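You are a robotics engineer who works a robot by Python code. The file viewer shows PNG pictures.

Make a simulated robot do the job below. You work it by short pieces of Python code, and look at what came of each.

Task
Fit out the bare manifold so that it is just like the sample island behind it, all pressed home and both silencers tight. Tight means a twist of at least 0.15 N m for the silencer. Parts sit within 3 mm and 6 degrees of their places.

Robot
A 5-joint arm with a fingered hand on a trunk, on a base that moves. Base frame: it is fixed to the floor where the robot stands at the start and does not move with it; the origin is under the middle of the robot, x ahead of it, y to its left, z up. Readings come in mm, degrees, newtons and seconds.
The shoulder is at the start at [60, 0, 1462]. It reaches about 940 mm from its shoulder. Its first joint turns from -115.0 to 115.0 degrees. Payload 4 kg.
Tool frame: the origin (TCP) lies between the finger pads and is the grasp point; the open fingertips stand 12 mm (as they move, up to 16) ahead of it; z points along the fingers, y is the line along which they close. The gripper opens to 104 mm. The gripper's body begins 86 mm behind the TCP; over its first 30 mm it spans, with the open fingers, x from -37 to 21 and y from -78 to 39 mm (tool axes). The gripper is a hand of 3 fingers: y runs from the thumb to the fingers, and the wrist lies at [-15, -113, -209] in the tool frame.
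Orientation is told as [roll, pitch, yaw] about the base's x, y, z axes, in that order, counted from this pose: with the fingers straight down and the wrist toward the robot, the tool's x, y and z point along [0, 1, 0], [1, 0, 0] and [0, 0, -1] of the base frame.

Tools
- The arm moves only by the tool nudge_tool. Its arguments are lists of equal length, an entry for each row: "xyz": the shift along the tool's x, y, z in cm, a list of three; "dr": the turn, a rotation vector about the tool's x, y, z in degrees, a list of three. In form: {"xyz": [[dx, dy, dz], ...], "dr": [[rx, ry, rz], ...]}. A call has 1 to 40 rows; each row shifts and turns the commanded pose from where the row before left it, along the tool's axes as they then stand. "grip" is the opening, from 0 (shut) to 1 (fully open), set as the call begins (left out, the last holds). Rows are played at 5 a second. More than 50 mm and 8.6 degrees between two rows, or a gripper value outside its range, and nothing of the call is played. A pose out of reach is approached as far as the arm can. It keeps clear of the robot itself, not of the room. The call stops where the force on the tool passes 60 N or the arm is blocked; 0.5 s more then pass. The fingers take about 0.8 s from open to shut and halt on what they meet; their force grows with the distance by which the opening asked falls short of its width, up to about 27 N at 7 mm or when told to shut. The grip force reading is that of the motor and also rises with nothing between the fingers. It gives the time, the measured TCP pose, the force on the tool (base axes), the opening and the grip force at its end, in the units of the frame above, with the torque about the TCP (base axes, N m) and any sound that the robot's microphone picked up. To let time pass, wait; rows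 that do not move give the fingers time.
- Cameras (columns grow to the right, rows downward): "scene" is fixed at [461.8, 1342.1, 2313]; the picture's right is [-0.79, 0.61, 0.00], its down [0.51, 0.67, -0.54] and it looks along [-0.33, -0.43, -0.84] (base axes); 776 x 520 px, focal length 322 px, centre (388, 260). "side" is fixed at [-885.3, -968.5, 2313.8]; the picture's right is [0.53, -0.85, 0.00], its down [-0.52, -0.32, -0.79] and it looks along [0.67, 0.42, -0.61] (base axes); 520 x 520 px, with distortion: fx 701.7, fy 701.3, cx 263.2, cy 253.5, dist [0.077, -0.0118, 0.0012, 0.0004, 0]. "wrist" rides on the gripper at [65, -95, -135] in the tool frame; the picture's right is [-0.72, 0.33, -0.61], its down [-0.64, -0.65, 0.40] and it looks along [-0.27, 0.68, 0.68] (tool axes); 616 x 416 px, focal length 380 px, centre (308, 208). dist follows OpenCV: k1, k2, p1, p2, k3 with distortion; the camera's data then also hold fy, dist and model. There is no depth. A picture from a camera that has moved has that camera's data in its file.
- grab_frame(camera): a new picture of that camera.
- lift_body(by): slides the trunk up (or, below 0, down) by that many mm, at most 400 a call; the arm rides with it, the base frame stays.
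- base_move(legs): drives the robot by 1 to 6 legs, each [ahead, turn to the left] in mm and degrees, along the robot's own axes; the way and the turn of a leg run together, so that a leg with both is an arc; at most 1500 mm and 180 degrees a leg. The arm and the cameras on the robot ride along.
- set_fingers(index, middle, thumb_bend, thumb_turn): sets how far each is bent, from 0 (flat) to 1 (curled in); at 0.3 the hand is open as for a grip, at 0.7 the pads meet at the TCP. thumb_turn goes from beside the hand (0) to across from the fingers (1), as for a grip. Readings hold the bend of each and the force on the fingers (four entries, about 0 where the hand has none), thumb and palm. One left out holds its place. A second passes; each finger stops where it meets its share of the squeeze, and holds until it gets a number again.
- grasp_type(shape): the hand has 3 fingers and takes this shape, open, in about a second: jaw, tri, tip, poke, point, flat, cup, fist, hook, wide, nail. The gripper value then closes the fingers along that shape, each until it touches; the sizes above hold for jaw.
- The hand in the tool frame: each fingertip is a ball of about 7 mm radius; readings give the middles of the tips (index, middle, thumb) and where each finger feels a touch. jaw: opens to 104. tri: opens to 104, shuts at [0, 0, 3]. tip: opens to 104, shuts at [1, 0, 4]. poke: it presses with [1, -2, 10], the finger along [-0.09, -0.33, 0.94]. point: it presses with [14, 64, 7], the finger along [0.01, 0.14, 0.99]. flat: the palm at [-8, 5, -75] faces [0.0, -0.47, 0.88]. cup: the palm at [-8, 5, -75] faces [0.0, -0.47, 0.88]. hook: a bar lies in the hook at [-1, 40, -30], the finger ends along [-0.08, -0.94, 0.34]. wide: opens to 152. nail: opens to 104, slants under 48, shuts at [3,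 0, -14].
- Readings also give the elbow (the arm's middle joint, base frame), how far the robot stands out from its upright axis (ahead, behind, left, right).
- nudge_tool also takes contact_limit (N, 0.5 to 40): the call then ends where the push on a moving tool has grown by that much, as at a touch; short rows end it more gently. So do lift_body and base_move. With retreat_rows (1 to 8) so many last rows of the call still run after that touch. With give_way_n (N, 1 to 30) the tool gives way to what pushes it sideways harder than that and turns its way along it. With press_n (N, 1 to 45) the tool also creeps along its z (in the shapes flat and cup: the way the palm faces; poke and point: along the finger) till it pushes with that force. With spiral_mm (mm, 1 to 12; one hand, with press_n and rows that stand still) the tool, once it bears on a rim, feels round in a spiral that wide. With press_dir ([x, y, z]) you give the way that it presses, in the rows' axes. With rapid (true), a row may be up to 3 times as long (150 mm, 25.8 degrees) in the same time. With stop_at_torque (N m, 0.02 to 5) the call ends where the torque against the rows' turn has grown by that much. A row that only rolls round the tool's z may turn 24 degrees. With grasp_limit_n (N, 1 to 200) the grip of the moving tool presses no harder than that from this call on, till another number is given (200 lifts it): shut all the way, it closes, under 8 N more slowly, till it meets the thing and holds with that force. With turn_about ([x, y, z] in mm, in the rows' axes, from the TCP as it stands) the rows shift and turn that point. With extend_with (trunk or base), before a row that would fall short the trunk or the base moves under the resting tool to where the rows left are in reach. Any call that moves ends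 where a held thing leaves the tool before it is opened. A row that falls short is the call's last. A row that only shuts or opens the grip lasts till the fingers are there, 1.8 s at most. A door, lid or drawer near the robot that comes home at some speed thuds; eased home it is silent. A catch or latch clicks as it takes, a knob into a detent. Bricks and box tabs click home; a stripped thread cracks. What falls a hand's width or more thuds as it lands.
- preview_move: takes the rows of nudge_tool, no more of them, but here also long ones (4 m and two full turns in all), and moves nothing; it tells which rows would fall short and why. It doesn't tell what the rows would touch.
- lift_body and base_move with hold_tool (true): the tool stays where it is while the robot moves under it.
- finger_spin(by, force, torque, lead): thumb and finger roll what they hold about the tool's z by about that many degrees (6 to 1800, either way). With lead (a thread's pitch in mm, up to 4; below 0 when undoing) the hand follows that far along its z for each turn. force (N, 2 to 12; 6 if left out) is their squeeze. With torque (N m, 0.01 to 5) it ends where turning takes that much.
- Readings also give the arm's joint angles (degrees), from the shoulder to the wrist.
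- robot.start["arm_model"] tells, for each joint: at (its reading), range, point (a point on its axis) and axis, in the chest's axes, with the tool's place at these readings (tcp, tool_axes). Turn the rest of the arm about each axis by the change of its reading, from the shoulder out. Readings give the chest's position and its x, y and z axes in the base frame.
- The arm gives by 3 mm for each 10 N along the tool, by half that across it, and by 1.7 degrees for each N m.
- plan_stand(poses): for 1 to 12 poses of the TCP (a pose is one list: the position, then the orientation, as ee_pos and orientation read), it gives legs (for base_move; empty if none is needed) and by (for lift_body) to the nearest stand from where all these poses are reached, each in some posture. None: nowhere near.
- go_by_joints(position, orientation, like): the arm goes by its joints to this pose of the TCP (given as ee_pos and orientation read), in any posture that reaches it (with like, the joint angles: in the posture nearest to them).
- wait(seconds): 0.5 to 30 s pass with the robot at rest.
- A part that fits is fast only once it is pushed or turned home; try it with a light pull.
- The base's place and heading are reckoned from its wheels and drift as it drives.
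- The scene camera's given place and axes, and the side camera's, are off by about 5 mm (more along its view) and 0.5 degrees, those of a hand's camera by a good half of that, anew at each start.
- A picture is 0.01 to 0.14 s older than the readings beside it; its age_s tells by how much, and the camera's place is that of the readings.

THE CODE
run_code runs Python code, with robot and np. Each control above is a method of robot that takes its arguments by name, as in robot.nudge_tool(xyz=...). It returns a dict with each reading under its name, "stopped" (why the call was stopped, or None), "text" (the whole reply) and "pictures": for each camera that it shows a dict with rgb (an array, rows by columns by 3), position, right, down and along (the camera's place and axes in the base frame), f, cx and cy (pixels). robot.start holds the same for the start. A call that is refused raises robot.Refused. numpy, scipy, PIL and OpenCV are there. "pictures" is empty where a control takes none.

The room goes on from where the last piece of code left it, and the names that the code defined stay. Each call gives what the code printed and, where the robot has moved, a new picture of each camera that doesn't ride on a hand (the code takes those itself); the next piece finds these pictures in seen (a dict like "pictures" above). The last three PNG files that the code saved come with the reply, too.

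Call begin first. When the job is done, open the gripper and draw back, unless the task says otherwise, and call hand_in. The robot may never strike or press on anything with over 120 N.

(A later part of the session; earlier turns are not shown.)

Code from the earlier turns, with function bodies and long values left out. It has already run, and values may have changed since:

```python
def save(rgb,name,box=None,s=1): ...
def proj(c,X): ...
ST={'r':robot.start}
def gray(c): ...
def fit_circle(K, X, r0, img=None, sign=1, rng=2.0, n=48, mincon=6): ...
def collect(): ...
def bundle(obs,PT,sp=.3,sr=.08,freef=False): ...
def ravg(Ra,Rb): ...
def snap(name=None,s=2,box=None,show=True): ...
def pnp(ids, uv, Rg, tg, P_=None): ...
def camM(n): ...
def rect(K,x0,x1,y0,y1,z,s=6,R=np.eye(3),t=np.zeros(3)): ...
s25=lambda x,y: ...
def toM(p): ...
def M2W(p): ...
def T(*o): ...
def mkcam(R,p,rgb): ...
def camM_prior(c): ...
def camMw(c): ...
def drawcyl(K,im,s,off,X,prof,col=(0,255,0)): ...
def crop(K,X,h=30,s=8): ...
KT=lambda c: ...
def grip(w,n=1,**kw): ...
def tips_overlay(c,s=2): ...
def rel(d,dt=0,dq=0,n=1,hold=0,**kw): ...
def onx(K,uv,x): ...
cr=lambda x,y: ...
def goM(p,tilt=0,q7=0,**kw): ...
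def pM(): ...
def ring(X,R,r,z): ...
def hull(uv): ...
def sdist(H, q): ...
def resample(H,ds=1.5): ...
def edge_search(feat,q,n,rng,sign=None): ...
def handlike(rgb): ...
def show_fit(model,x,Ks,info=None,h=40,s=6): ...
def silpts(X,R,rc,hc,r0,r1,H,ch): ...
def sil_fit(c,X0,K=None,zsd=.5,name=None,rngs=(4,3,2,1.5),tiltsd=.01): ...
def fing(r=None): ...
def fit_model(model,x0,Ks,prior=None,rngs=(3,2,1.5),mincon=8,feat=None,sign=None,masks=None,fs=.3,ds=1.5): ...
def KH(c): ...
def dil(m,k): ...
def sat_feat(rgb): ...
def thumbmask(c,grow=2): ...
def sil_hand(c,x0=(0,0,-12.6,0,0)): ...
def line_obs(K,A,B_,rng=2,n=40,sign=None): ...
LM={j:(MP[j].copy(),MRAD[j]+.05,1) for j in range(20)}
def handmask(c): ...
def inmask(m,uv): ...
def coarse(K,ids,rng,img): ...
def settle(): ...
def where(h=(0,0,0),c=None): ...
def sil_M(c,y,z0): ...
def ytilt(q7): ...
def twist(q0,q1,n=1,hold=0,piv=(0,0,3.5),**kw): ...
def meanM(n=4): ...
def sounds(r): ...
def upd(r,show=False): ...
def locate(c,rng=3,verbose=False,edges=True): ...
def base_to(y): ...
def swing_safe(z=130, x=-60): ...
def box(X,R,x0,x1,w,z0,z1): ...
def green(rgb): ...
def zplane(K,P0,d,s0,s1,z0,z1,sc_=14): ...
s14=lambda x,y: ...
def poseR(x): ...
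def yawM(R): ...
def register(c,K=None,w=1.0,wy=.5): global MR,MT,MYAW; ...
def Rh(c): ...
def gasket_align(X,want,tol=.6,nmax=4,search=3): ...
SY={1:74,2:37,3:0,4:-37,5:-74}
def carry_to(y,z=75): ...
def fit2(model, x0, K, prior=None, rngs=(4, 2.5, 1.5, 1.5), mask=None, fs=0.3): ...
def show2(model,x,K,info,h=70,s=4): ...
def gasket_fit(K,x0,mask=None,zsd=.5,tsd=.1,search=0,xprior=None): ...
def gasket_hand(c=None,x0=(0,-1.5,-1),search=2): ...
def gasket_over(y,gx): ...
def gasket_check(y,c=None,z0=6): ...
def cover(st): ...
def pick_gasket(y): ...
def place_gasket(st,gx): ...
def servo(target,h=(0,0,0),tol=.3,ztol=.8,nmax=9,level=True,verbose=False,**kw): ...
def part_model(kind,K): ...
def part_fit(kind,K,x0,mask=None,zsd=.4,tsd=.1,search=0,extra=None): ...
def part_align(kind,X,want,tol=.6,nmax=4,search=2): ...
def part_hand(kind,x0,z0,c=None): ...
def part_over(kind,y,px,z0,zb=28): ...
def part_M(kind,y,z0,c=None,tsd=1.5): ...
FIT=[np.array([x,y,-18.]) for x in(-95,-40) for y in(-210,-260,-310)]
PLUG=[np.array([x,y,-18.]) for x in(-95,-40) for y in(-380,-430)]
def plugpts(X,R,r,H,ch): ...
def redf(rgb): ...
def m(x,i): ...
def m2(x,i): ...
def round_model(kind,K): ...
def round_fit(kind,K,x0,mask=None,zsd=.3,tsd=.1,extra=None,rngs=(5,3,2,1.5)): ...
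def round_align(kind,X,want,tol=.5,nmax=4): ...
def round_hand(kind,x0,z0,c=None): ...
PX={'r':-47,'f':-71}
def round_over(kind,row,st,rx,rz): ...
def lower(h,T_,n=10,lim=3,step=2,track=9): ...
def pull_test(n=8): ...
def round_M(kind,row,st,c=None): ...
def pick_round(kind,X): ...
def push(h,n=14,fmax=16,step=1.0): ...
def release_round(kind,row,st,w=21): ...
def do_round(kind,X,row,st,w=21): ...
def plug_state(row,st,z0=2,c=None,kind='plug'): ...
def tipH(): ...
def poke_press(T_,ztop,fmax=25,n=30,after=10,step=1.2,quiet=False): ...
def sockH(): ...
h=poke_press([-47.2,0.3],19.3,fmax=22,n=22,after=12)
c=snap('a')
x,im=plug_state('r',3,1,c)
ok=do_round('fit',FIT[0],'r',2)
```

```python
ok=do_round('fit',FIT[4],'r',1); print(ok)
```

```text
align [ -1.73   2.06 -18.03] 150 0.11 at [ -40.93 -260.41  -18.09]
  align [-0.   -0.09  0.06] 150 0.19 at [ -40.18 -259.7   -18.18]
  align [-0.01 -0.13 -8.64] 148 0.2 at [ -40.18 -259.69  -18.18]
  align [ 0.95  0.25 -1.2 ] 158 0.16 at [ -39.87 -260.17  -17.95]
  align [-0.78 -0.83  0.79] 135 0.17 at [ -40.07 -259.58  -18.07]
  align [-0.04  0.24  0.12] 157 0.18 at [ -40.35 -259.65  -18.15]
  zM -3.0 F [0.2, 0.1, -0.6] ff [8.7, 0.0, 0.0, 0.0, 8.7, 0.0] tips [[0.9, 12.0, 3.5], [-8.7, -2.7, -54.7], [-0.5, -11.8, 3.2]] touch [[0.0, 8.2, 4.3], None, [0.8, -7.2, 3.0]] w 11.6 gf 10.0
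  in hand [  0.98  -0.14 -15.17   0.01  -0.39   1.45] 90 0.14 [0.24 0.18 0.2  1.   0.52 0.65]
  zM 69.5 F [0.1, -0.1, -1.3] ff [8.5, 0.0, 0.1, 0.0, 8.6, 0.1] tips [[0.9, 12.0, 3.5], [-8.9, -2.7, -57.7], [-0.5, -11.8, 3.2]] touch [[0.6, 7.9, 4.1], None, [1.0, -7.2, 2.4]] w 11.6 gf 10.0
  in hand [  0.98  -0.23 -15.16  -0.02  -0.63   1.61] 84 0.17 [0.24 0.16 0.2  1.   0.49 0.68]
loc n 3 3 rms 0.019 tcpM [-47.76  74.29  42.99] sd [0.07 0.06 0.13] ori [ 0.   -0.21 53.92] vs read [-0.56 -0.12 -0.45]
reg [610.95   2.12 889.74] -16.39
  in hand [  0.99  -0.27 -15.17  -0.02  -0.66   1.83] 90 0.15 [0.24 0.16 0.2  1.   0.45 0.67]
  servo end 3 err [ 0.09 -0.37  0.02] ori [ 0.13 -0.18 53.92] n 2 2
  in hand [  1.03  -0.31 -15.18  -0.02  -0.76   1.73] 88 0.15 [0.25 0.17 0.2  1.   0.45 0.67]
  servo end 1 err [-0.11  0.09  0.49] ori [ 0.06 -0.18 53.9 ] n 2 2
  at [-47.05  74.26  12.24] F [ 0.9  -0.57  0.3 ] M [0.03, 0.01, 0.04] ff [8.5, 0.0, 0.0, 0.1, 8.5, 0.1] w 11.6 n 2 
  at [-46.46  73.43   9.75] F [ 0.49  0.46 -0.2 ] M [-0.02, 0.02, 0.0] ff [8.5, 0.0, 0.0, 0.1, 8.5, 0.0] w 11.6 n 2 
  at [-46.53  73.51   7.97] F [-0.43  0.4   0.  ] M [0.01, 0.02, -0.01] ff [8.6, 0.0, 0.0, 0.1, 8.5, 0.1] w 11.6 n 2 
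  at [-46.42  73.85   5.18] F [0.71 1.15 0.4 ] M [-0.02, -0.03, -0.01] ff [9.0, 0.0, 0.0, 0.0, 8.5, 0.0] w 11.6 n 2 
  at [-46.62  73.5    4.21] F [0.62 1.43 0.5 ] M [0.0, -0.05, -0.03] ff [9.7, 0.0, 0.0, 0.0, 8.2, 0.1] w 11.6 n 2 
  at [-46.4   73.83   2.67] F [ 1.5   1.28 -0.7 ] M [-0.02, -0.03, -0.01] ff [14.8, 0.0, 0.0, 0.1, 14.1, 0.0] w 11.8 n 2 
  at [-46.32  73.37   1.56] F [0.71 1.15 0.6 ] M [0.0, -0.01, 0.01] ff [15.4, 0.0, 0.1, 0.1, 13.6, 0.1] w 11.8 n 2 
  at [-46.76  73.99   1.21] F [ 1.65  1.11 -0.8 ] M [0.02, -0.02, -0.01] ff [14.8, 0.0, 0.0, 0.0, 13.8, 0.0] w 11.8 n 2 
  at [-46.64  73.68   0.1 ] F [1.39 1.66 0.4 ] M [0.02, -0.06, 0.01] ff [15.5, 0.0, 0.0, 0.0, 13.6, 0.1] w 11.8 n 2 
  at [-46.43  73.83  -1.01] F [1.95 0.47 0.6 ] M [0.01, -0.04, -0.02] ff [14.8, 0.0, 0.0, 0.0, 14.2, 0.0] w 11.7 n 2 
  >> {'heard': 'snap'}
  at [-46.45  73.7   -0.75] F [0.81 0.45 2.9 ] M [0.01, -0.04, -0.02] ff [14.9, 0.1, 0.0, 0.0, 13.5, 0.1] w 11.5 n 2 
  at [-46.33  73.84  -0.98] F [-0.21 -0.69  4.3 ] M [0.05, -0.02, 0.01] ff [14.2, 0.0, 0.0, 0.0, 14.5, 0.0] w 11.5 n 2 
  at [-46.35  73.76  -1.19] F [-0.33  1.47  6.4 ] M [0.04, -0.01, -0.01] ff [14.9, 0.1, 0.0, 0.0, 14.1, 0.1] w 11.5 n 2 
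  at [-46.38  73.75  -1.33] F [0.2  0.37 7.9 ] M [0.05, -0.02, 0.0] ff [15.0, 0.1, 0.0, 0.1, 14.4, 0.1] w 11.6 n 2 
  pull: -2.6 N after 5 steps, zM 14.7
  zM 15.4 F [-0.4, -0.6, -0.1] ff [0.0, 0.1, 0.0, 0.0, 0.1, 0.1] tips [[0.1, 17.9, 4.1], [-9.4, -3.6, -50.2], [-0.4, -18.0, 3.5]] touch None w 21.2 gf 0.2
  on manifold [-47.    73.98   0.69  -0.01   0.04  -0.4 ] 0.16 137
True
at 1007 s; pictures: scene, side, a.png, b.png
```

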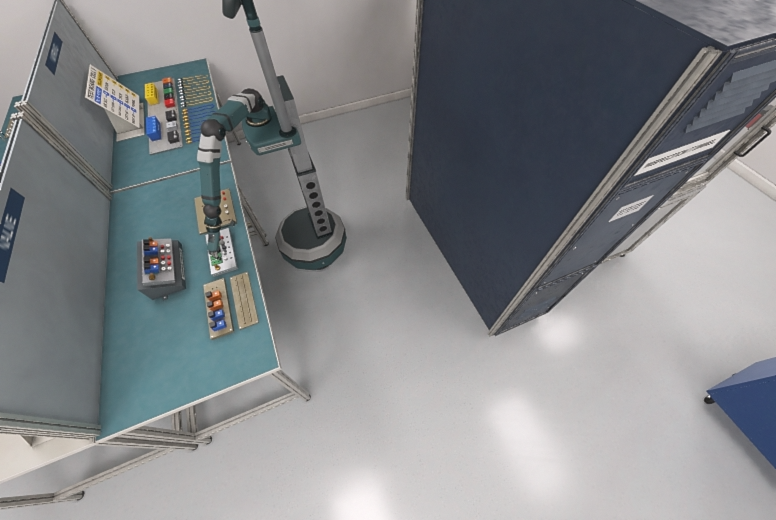

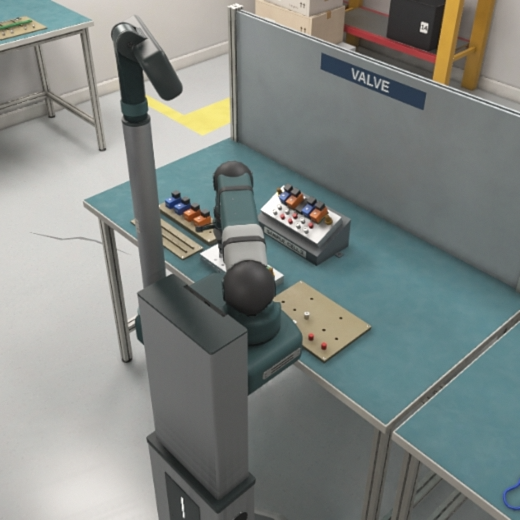

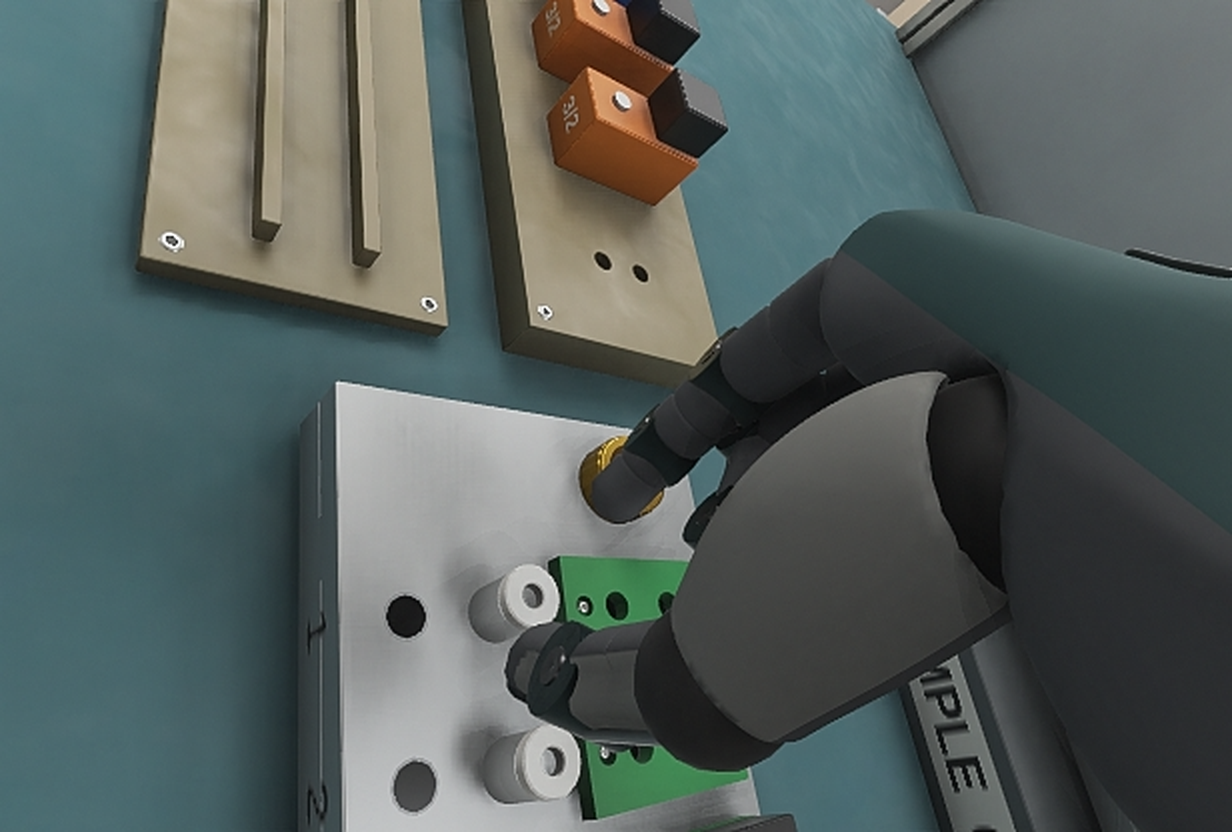

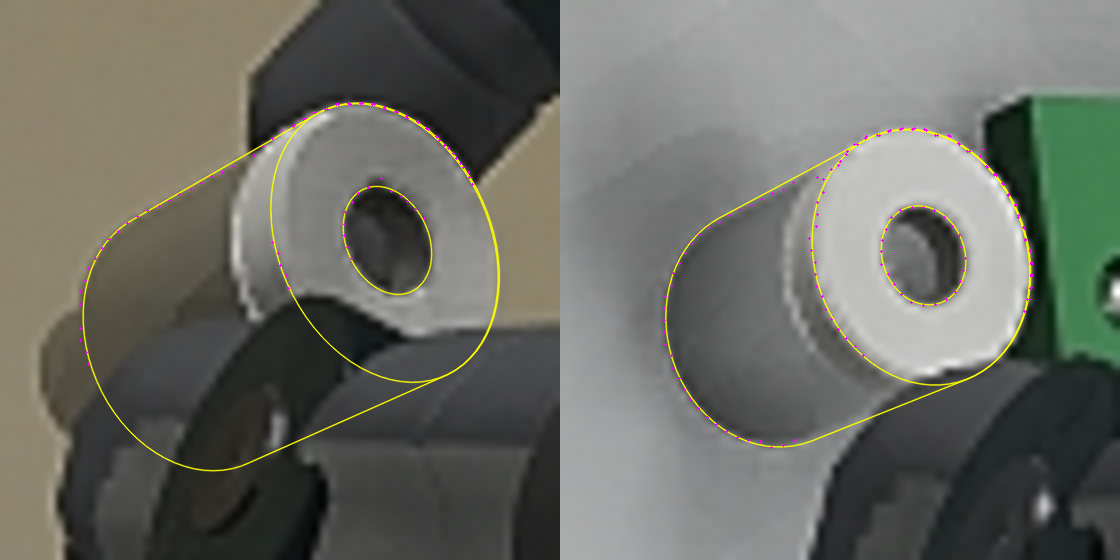

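```python
rel([0,0,20],n=2); goM([-71,-74,66]); goM([-71,-74,50],contact_limit=3); settle()
c=snap('a'); K=locate(c,verbose=True); img=gray(K); hm=handmask(c)
for y in (74,37,-37):
    for r0,sg in ((3.0,1),(7.75,-1)):
        X_=np.array([-47,y,18.85]); print(y,r0,inmask(hm,proj(K,X_))[0],fit_circle(K,X_,r0,img,sign=sg,rng=1.5))
```

```text
loc n 5 4 rms 0.023 tcpM [-71.26 -72.47  49.93] sd [0.08 0.04 0.11] ori [-0.15  0.13 47.35] vs read [-0.08 -0.25 -0.51]
74 3.0 False (array([-46.93,  74.02,  18.85]), np.float64(2.8364641461164943), 0.19432698799852982)
74 7.75 False (array([-47.02,  73.56,  18.85]), np.float64(7.647845142923177), 0.3373157329263097)
37 3.0 False (array([-47.09,  36.98,  18.85]), np.float64(2.851489925747303), 0.1580508679018257)
37 7.75 False (array([-47.14,  36.86,  18.85]), np.float64(7.780971334723747), 0.22572594958879522)
-37 3.0 False (array([-47.17, -36.98,  18.85]), np.float64(2.9323566577501357), 0.08587352236601795)
-37 7.75 False (array([-47.15, -37.01,  18.85]), np.float64(7.716896836750274), 0.1275992789209216)
at 1011 s; pictures: scene, side, a.png
```

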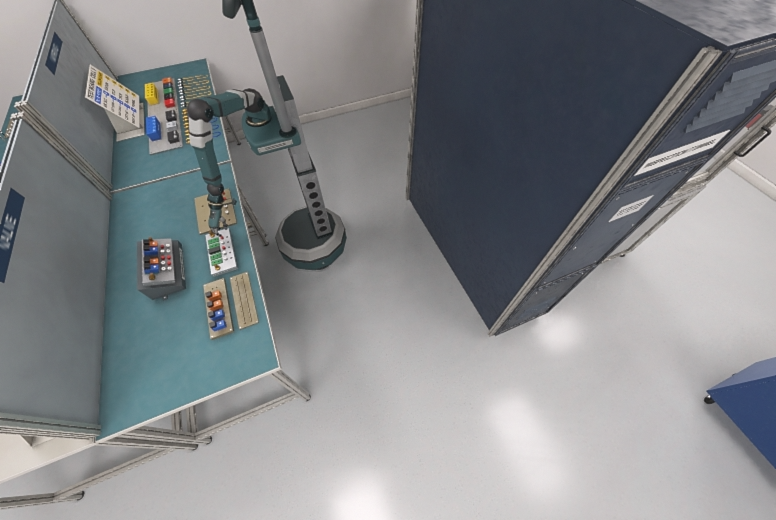

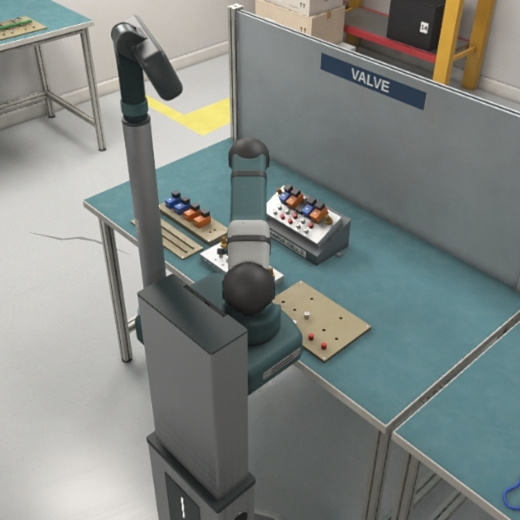

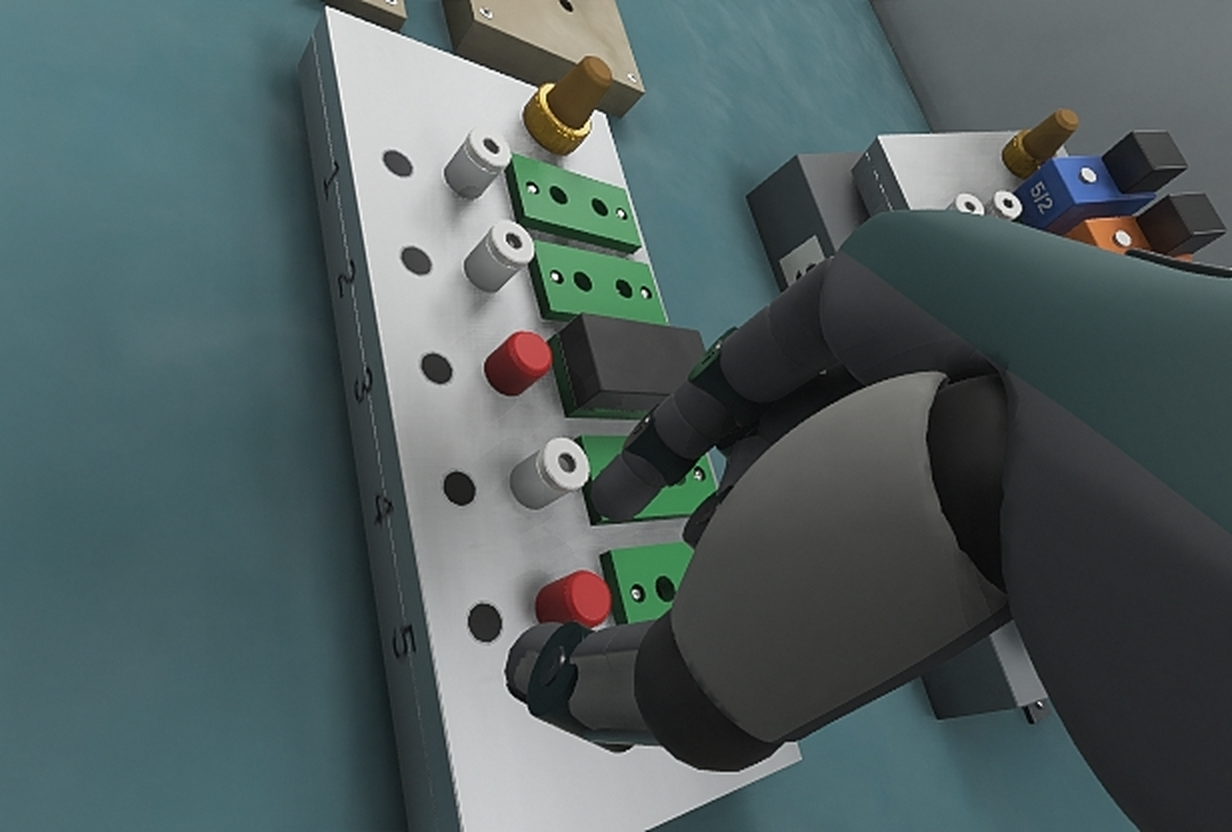

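```python
LM[10]=(np.array([-47.0,74,18.85]),2.92,1); LM[11]=(np.array([-47.1,37,18.85]),2.92,1); LM[12]=(np.array([-47.15,-37,18.85]),2.92,1)
ok=do_round('fit',FIT[1],'f',1); print(ok)
```

```text
align [ -0.58  -0.04 -16.5 ] 138 0.15 at [ -95.37 -260.85  -18.1 ]
  align [ 0.03  1.13 -0.2 ] 168 0.2 at [ -95.03 -260.26  -18.2 ]
  align [ 0.06  1.15 -8.9 ] 168 0.2 at [ -95.03 -260.27  -18.2 ]
  align [ 0.73 -0.23  0.44] 138 0.16 at [ -95.37 -260.04  -18.08]
  align [ 0.63 -0.16  0.44] 140 0.19 at [ -95.44 -260.12  -18.08]
  align [-0.26  0.27 -0.44] 152 0.16 at [ -95.61 -260.65  -18.08]
  align [-0.28  0.16 -0.43] 150 0.2 at [ -95.67 -260.65  -18.06]
  zM -2.0 F [1.1, 0.3, 1.2] ff [10.3, 0.0, 0.0, 0.1, 9.5, 0.1] tips [[0.2, 10.9, 3.7], [-9.6, -2.4, -54.3], [0.1, -13.2, 2.5]] touch [[1.6, 6.1, 4.1], None, [0.2, -10.0, 2.0]] w 9.9 gf 10.4
  in hand [ -0.96  -0.42 -15.72   0.    -1.28   0.92] 85 0.11 [0.24 0.17 0.2  1.   0.46 0.74]
  zM 69.2 F [0.0, -0.6, -1.2] ff [9.6, 0.1, 0.0, 0.0, 9.6, 0.0] tips [[0.2, 10.9, 3.7], [-8.4, -2.6, -59.2], [0.1, -13.2, 2.5]] touch [[1.9, 6.3, 3.8], None, [0.5, -9.1, 2.3]] w 9.8 gf 9.7
  in hand [ -1.12  -0.29 -15.72  -0.03  -1.5    1.58] 87 0.12 [0.25 0.16 0.2  1.   0.44 0.74]
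loc n 3 2 rms 0.037 tcpM [-72.39  74.97  41.98] sd [0.11 0.06 0.13] ori [ 0.23 -0.28 55.5 ] vs read [-0.23 -0.28  0.24]
reg [610.79   2.01 889.79] -16.4
  in hand [ -1.17  -0.3  -15.72  -0.04  -1.44   1.63] 86 0.15 [0.25 0.16 0.2  1.   0.45 0.75]
  servo end 3 err [-0.1  0.1 -0.4] ori [ 0.18 -0.3  55.38] n 2 2
  in hand [ -0.9   -0.28 -15.71  -0.05  -1.45   2.01] 88 0.19 [0.26 0.18 0.2  0.99 0.53 0.79]
  servo end 2 err [0.13 0.12 0.65] ori [ 0.17 -0.33 55.42] n 2 2
  at [-71.64  73.4   11.87] F [-0.39 -0.43  0.6 ] M [0.01, 0.03, 0.02] ff [8.6, 0.0, 0.1, 0.0, 8.8, 0.1] w 9.7 n 2 
  at [-70.5   73.75   9.26] F [0.17 0.47 0.1 ] M [0.02, 0.01, 0.01] ff [8.7, 0.0, 0.0, 0.1, 8.8, 0.1] w 9.7 n 1 
  at [-70.54  74.07   8.06] F [ 0.56  0.58 -0.9 ] M [-0.01, 0.02, -0.02] ff [8.7, 0.2, 0.0, 0.0, 8.8, 0.0] w 9.7 n 1 
  at [-70.49  74.25   5.89] F [-0.49  0.59  0.2 ] M [-0.01, 0.0, -0.01] ff [9.1, 0.0, 0.0, 0.1, 8.6, 0.0] w 9.6 n 1 
  at [-70.69  73.99   4.25] F [ 1.35  0.71 -0.2 ] M [0.06, -0.02, -0.02] ff [9.5, 0.1, 0.0, 0.0, 8.3, 0.1] w 9.6 n 1 
  at [-70.31  73.98   3.32] F [-0.19  0.99 -0.2 ] M [-0.04, 0.03, 0.03] ff [11.9, 0.0, 0.0, 0.0, 11.9, 0.0] w 7.8 n 1 
  at [-70.33  74.32   1.99] F [-1.43  1.66 -0.1 ] M [0.01, 0.0, -0.02] ff [16.1, 0.1, 0.0, 0.0, 14.7, 0.1] w 6.1 n 1 
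  at [-70.42  74.07   0.84] F [-0.45 -0.24  0.5 ] M [0.0, 0.02, 0.0] ff [9.8, 0.1, 0.0, 0.1, 9.7, 0.0] w 9.0 n 1 
  at [-70.41  74.42  -0.53] F [ 0.35 -0.84  0.3 ] M [0.03, -0.04, 0.02] ff [12.4, 0.1, 0.1, 0.1, 12.7, 0.0] w 8.5 n 1 
  >> {'heard': 'snap'}
  at [-73.06  74.55  -1.21] F [-8.16  8.96 -1.6 ] M [0.05, 0.03, 0.0] ff [13.3, 0.0, 0.0, 0.0, 7.8, 0.0] w 7.7 n 1 
  at [-73.18  77.54  -1.93] F [-9.81 10.66  0.  ] M [0.02, -0.01, -0.02] ff [15.5, 0.0, 0.0, 0.1, 0.1, 0.1] w 6.0 n 1 
  at [-73.1   77.72  -2.26] F [-8.81  9.39  2.1 ] M [0.01, -0.01, 0.0] ff [15.2, 0.1, 0.1, 0.0, 0.1, 0.0] w 6.0 n 1 
  at [-73.29  77.9   -2.5 ] F [-9.33  9.03  3.3 ] M [0.0, 0.04, -0.01] ff [15.2, 0.0, 0.0, 0.0, 0.0, 0.0] w 6.0 n 2 
  pull: -3.4 N after 4 steps, zM 14.3
  zM 13.0 F [-0.2, 0.5, -0.6] ff [0.0, 0.0, 0.0, 0.1, 0.0, 0.0] tips [[-0.6, 17.3, 3.7], [-8.6, -4.1, -46.5], [-0.7, -19.1, 3.1]] touch None w 21.4 gf 0.1
  on manifold [-70.99  73.99   0.84  -0.02   0.15  -0.48] 0.15 133
True
at 1059 s; pictures: scene, side, a.png, b.png
```

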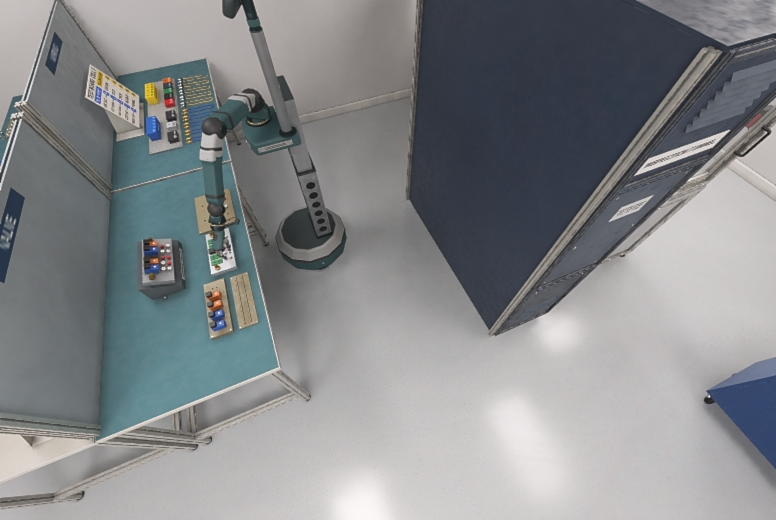

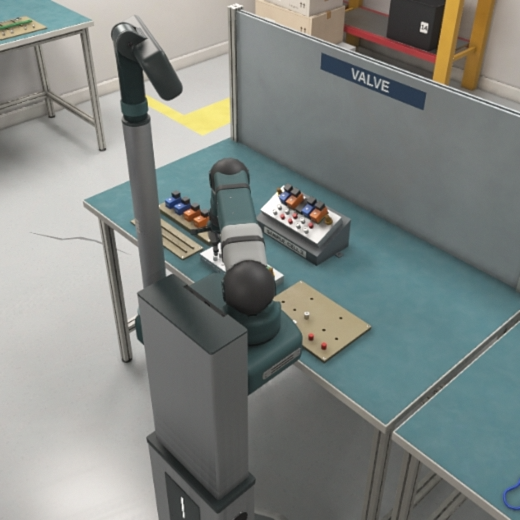

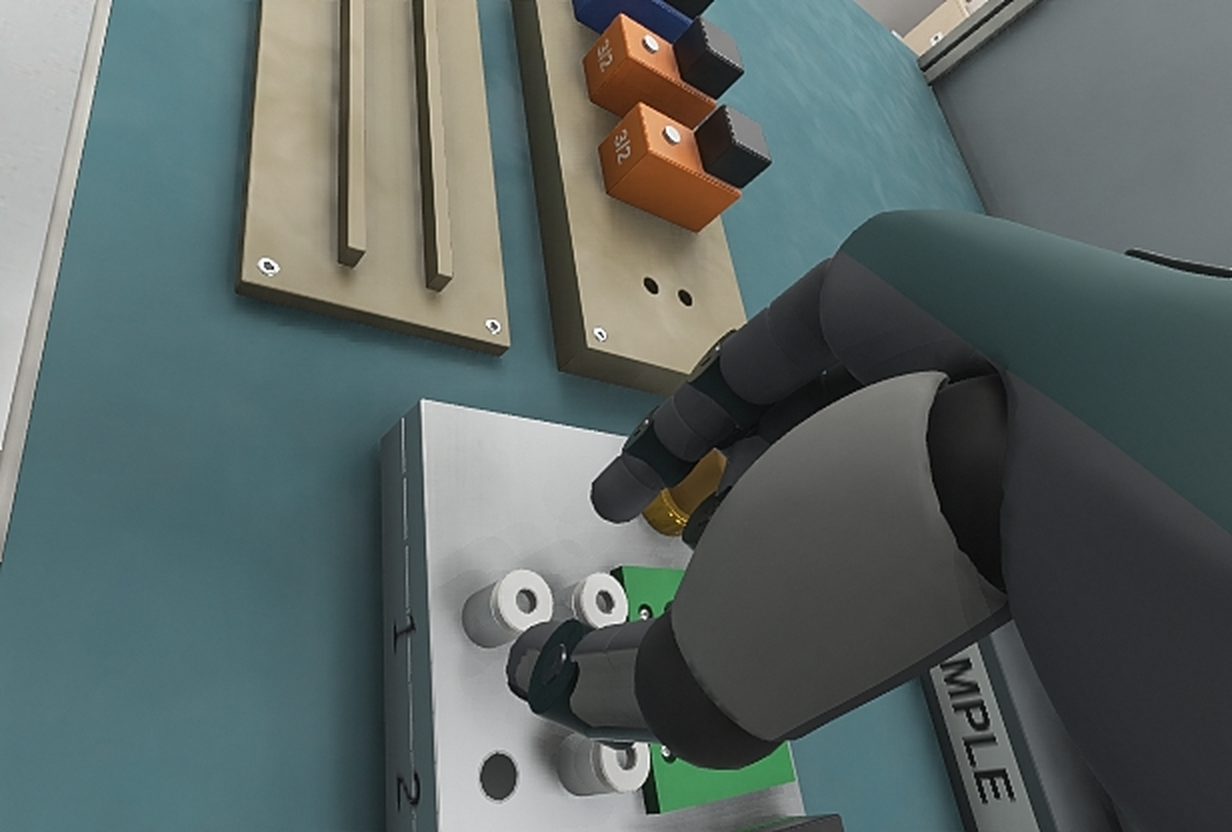

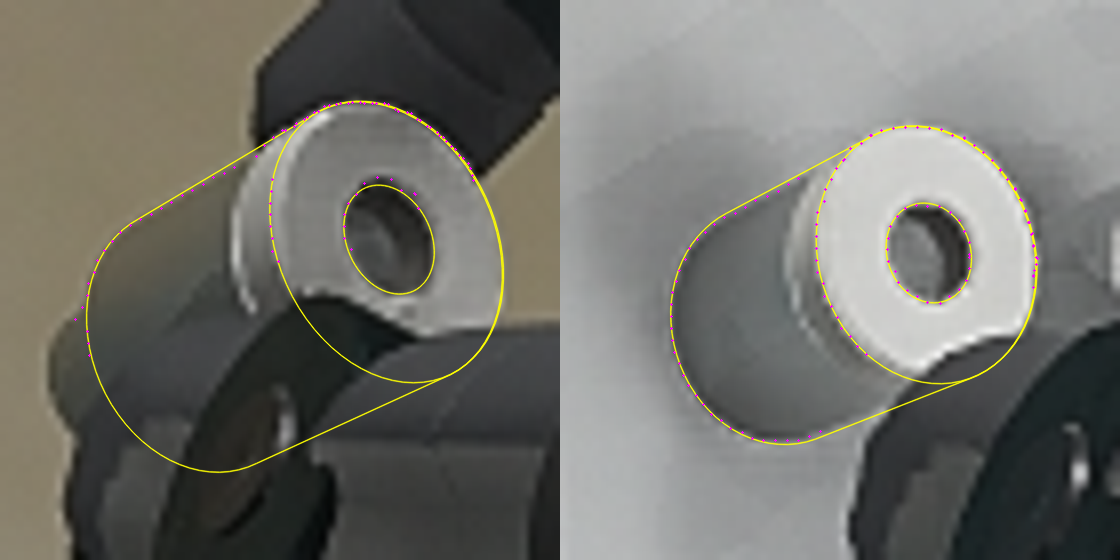

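```python
LM[13]=(np.array([-71.05,74,18.9]),2.92,1)
def do_round(kind,X,row,st,w=21,fmax=8):
    rx,rz,im=pick_round(kind,X); ST['held']=(rx,rz)
    rx,h=round_over(kind,row,st,rx,rz); ST['held']=(rx,rz)
    p=lower(h,np.array([PX[row],SY[st],0.]),n=5,lim=4)
    if p[2]>8.2:
        snap('a'); print('BEARS HIGH'); return False
    heard=False; k=0
    for i in range(14):
        r=rel([0,0,-1]); r2=settle(); p=where(h); heard|=('heard' in r or 'heard' in r2); F=np.array(ST['r']['mean force']); f=F[2]
        if heard: k+=1
        if f>fmax or (k>=2 and f>5) or k>=4 or p[2]-h[2]<12.2 or np.hypot(*F[:2])>5: break
    if not heard and kind=='fit':
        snap('a'); fing(); print('NO SNAP'); return False
    if heard: pull_test()
    else: rel([0,0,1.5]); print('no snap yet')
    x,im2=release_round(kind,row,st,w); save(np.hstack([im[:,-560:],im2]),'b.png'); return heard
ok=do_round('fit',FIT[2],'f',5); print(ok)
```

```text
align [ -1.19   0.18 -16.06] 129 0.21 at [ -95.45 -309.52  -18.18]
  align [ 0.9   0.02 -0.62] 149 0.17 at [ -94.06 -309.78  -18.19]
  align [ 0.91  0.03 -9.32] 150 0.17 at [ -94.06 -309.78  -18.18]
  align [ 0.19  0.41 -0.05] 155 0.16 at [ -94.61 -309.76  -18.05]
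  zM -2.7 F [1.4, -0.1, -0.4] ff [10.0, 0.0, 0.0, 0.0, 9.0, 0.1] tips [[-0.1, 10.0, 4.4], [-8.7, -3.1, -55.7], [-0.1, -15.2, 3.7]] touch [[-1.0, 5.1, 4.1], None, [0.2, -8.9, 2.0]] w 9.1 gf 10.1
  in hand [ -0.7   -0.23 -15.33  -0.01  -2.13  -0.61] 102 0.17 [0.24 0.17 0.2  1.   0.47 0.65]
  zM 69.7 F [-0.3, 0.6, -0.8] ff [9.6, 0.1, 0.0, 0.0, 9.6, 0.0] tips [[-0.1, 10.0, 4.4], [-8.9, -1.7, -58.7], [-0.6, -13.5, 2.9]] touch [[-0.3, 5.6, 3.6], None, [1.2, -8.3, 2.0]] w 9.8 gf 10.2
  in hand [ -0.76   0.03 -15.34   0.02  -2.24   0.49] 95 0.19 [0.23 0.15 0.2  1.   0.46 0.67]
loc n 6 4 rms 0.041 tcpM [-71.94 -74.17  41.93] sd [0.08 0.03 0.1 ] ori [ 0.09 -0.04 47.02] vs read [1.23 0.09 0.32]
reg [611.38   1.89 889.85] -16.39
  in hand [ -0.72  -0.45 -15.33   0.02  -2.54   1.13] 95 0.19 [0.24 0.16 0.2  1.   0.46 0.69]
  servo end 2 err [-0.26 -0.07  0.37] ori [ 0.04 -0.04 47.03] n 7 4
  in hand [ -0.71  -0.6  -15.33   0.02  -2.64   1.32] 100 0.19 [0.25 0.16 0.2  1.   0.48 0.71]
  servo end 3 err [ 0.14  0.2  -0.15] ori [ 0.1  -0.05 47.03] n 5 4
  at [-71.04 -73.86  12.12] F [ 0.06 -0.19 -1.6 ] M [0.0, -0.02, -0.01] ff [9.0, 0.0, 0.0, 0.0, 9.0, 0.1] w 9.1 n 6 
  at [-71.44 -74.3   10.66] F [0.02 1.36 0.7 ] M [0.01, 0.03, -0.01] ff [8.9, 0.0, 0.0, 0.1, 8.9, 0.0] w 9.1 n 6 
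  at [-71.42 -73.86   8.1 ] F [-0.43  0.39  0.4 ] M [0.05, -0.01, 0.0] ff [9.0, 0.0, 0.1, 0.1, 8.8, 0.0] w 9.1 n 3 
  at [-71.02 -74.09   6.02] F [1.37 0.3  0.8 ] M [0.0, -0.05, 0.01] ff [10.2, 0.1, 0.0, 0.0, 8.6, 0.0] w 9.3 n 4 
  at [-71.15 -73.79   4.35] F [1.01 0.82 0.3 ] M [-0.01, -0.06, 0.0] ff [10.0, 0.1, 0.0, 0.1, 8.9, 0.0] w 9.2 n 4 
  at [-71.1  -74.16   3.29] F [2.55 0.54 1.1 ] M [0.03, -0.03, -0.01] ff [10.3, 0.0, 0.1, 0.1, 8.7, 0.0] w 9.2 n 4 
  at [-71.69 -74.02   2.38] F [2.42 1.34 0.8 ] M [0.0, -0.02, -0.04] ff [10.9, 0.0, 0.0, 0.0, 8.3, 0.0] w 9.2 n 3 
  at [-71.52 -74.22   1.44] F [2.08 1.44 1.  ] M [0.01, -0.03, -0.01] ff [10.8, 0.0, 0.0, 0.0, 8.4, 0.0] w 9.2 n 4 
  at [-71.11 -73.98   0.48] F [2.47 0.1  0.8 ] M [0.0, 0.0, -0.01] ff [10.0, 0.1, 0.1, 0.1, 8.8, 0.1] w 9.2 n 4 
  at [-71.16 -74.34  -0.51] F [2.04 1.22 0.4 ] M [0.04, -0.04, 0.01] ff [10.3, 0.1, 0.0, 0.0, 8.4, 0.1] w 9.0 n 3 
  >> {'heard': 'snap'}
  at [-70.65 -74.33  -0.71] F [ 1.82 -0.51  3.  ] M [0.03, 0.01, 0.01] ff [9.8, 0.1, 0.0, 0.1, 8.7, 0.1] w 8.6 n 4 
  at [-70.75 -74.37  -1.19] F [4.19 0.29 4.1 ] M [0.01, -0.04, 0.0] ff [10.7, 0.0, 0.0, 0.0, 8.6, 0.0] w 9.9 n 4 
  at [-70.91 -74.3   -1.47] F [4.07 0.68 3.6 ] M [0.04, -0.04, -0.01] ff [11.0, 0.0, 0.0, 0.0, 8.6, 0.1] w 10.0 n 3 
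  at [-70.95 -74.3   -1.84] F [5.   0.01 6.3 ] M [-0.01, -0.02, 0.03] ff [11.3, 0.0, 0.0, 0.1, 8.7, 0.0] w 10.1 n 3 
  pull: -2.6 N after 5 steps, zM 15.6
  zM 15.3 F [0.4, 0.7, 0.3] ff [0.0, 0.1, 0.0, 0.1, 0.0, 0.1] tips [[0.3, 18.6, 3.9], [-8.8, -3.5, -47.9], [-0.4, -18.7, 2.1]] touch None w 23.8 gf 0.0
  on manifold [-71.   -74.01   0.57   0.    -0.07  -0.22] 0.12 132
True
at 1106 s; pictures: scene, side, a.png, b.png
```

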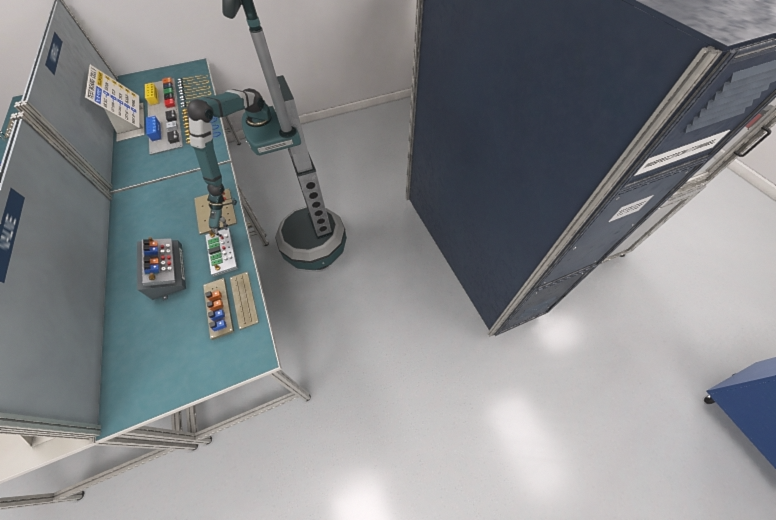

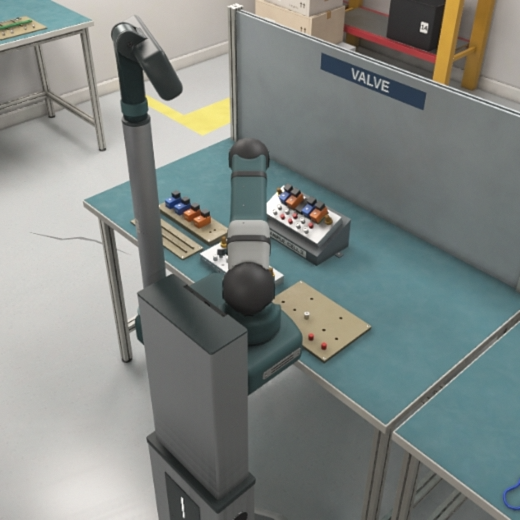

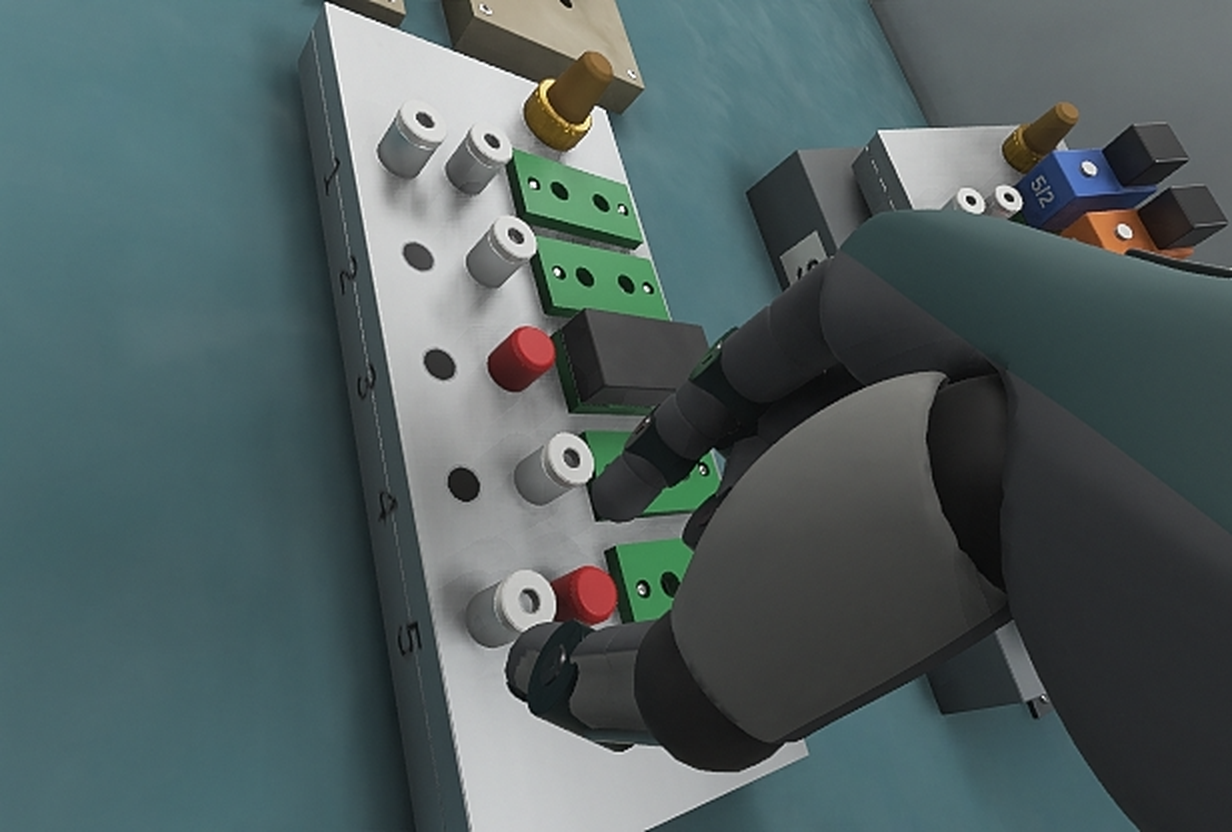

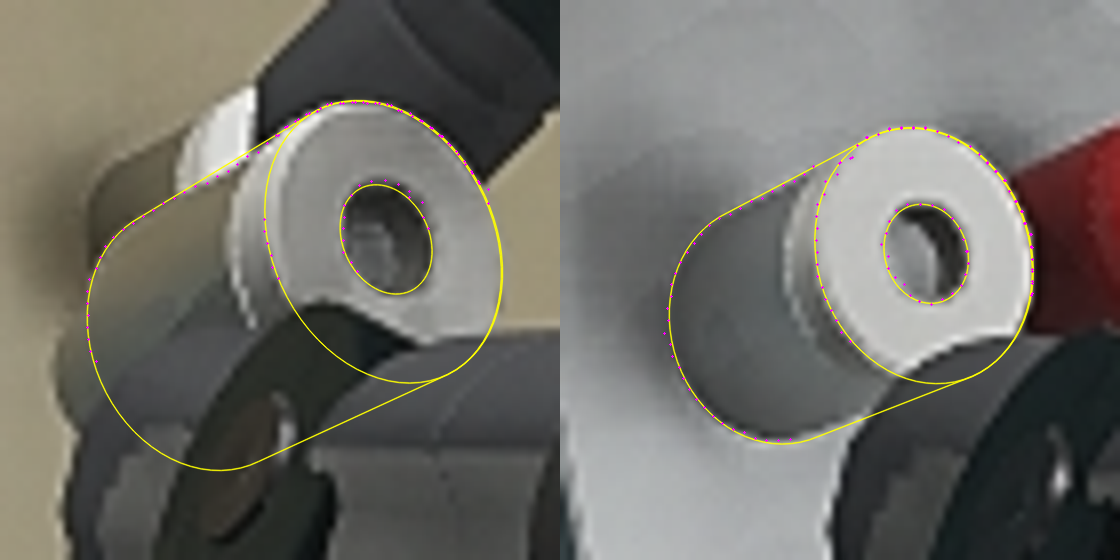

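```python
ok=do_round('fit',FIT[5],'f',4); print(ok)
```

```text
align [ -0.17  -0.53 -16.68] 135 0.17 at [ -39.74 -310.59  -18.09]
  align [0.08 0.24 0.11] 150 0.16 at [ -39.76 -309.47  -18.04]
  align [ 0.07  0.25 -8.59] 150 0.18 at [ -39.76 -309.48  -18.05]
  align [ 0.44  0.53 -0.02] 162 0.16 at [ -39.73 -309.8   -18.01]
  align [-0.63 -0.52  0.89] 136 0.16 at [ -40.34 -310.14  -18.12]
  align [-0.57 -0.05  0.25] 137 0.14 at [ -40.43 -310.16  -18.14]
  align [-0.51 -0.5   0.26] 133 0.15 at [ -40.41 -310.62  -18.14]
  zM -3.2 F [0.5, 0.1, -0.2] ff [8.2, 0.1, 0.0, 0.1, 8.2, 0.0] tips [[0.7, 11.5, 4.1], [-9.5, -2.5, -54.3], [0.4, -12.5, 1.5]] touch [[0.0, 7.6, 3.1], None, [-0.9, -8.6, 1.9]] w 13.1 gf 9.7
  in hand [  0.3   -1.04 -15.04  -0.04  -0.59   1.03] 80 0.15 [0.25 0.18 0.2  1.   0.47 0.74]
  zM 69.1 F [-0.8, -0.3, -0.1] ff [8.2, 0.0, 0.0, 0.1, 8.2, 0.0] tips [[0.7, 11.5, 4.1], [-9.5, -2.5, -59.1], [0.4, -12.5, 1.5]] touch [[0.2, 7.1, 3.2], None, [-1.0, -8.3, 1.2]] w 13.1 gf 9.8
  in hand [  0.29  -1.05 -15.04   0.    -0.59   1.2 ] 76 0.16 [0.26 0.16 0.2  1.   0.45 0.77]
loc n 6 3 rms 0.043 tcpM [-69.91 -35.92  42.27] sd [0.1  0.04 0.14] ori [ 0.04 -0.13 49.46] vs read [-0.4  -0.44 -0.46]
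reg [611.13   1.74 889.76] -16.39
  in hand [  0.4   -0.99 -15.04   0.01  -0.3    2.01] 75 0.19 [0.27 0.18 0.2  1.   0.49 0.81]
  servo end 1 err [-0.3   0.04 -0.02] ori [ 0.09 -0.05 49.47] n 5 3
  in hand [  0.42  -0.99 -15.04  -0.    -0.37   1.96] 73 0.17 [0.27 0.18 0.2  1.   0.5  0.82]
  servo end 2 err [-0.1   0.08 -0.09] ori [ 0.1  -0.08 49.47] n 4 3
  at [-71.23 -37.2   12.06] F [ 0.11 -0.38  0.1 ] M [0.02, -0.01, 0.03] ff [7.9, 0.0, 0.0, 0.0, 7.7, 0.0] w 14.1 n 4 
  at [-71.69 -37.82   9.46] F [ 0.77  0.23 -0.6 ] M [0.01, -0.01, -0.04] ff [8.0, 0.0, 0.0, 0.0, 7.8, 0.1] w 14.1 n 5 
  at [-71.06 -36.88   7.78] F [ 1.34  0.4  -0.2 ] M [-0.01, 0.01, -0.01] ff [8.1, 0.0, 0.1, 0.1, 7.5, 0.0] w 14.1 n 5 
  at [-70.94 -36.97   5.29] F [-0.21  0.36  0.  ] M [0.01, -0.01, -0.02] ff [8.3, 0.0, 0.0, 0.1, 7.3, 0.0] w 14.1 n 4 
  at [-70.65 -36.51   3.31] F [ 0.72 -1.04 -0.6 ] M [0.02, 0.02, -0.02] ff [7.9, 0.0, 0.0, 0.0, 7.6, 0.0] w 14.1 n 4 
  at [-70.81 -36.96   2.16] F [1.09 0.53 0.  ] M [0.02, 0.01, 0.01] ff [8.3, 0.1, 0.0, 0.0, 7.1, 0.0] w 14.1 n 3 
  at [-70.85 -36.78   1.93] F [-0.27  1.28  0.2 ] M [0.0, -0.05, 0.0] ff [7.9, 0.0, 0.1, 0.0, 7.4, 0.0] w 14.1 n 4 
  at [-70.47 -36.41   0.35] F [0.2  0.37 0.8 ] M [0.02, -0.01, 0.02] ff [7.7, 0.0, 0.0, 0.0, 7.5, 0.0] w 14.1 n 3 
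  at [-70.73 -36.87  -0.2 ] F [ 0.05 -0.51 -0.1 ] M [-0.02, 0.01, -0.02] ff [7.9, 0.2, 0.1, 0.1, 7.6, 0.0] w 11.9 n 3 
  >> {'heard': 'snap'}
  at [-70.48 -36.64   0.01] F [ 0.15 -0.16  2.8 ] M [-0.03, -0.02, 0.02] ff [8.1, 0.0, 0.0, 0.0, 8.1, 0.0] w 11.9 n 3 
  at [-70.38 -36.39  -0.46] F [-0.35 -0.94  4.5 ] M [0.0, 0.01, -0.04] ff [8.1, 0.0, 0.0, 0.0, 8.7, 0.0] w 11.9 n 5 
  at [-70.28 -36.44  -0.89] F [0.11 0.34 6.6 ] M [-0.01, 0.03, -0.02] ff [8.8, 0.0, 0.0, 0.0, 8.3, 0.1] w 11.9 n 4 
  pull: -3.3 N after 4 steps, zM 15.7
  zM 16.1 F [0.4, -0.4, 0.3] ff [0.0, 0.0, 0.1, 0.0, 0.0, 0.1] tips [[0.1, 16.5, 3.9], [-7.8, -4.0, -50.6], [0.4, -17.7, 2.6]] touch None w 23.3 gf 0.1
  on manifold [-71.   -37.     0.6    0.01   0.03  -0.41] 0.14 135
True
at 1150 s; pictures: scene, side, a.png, b.png
```

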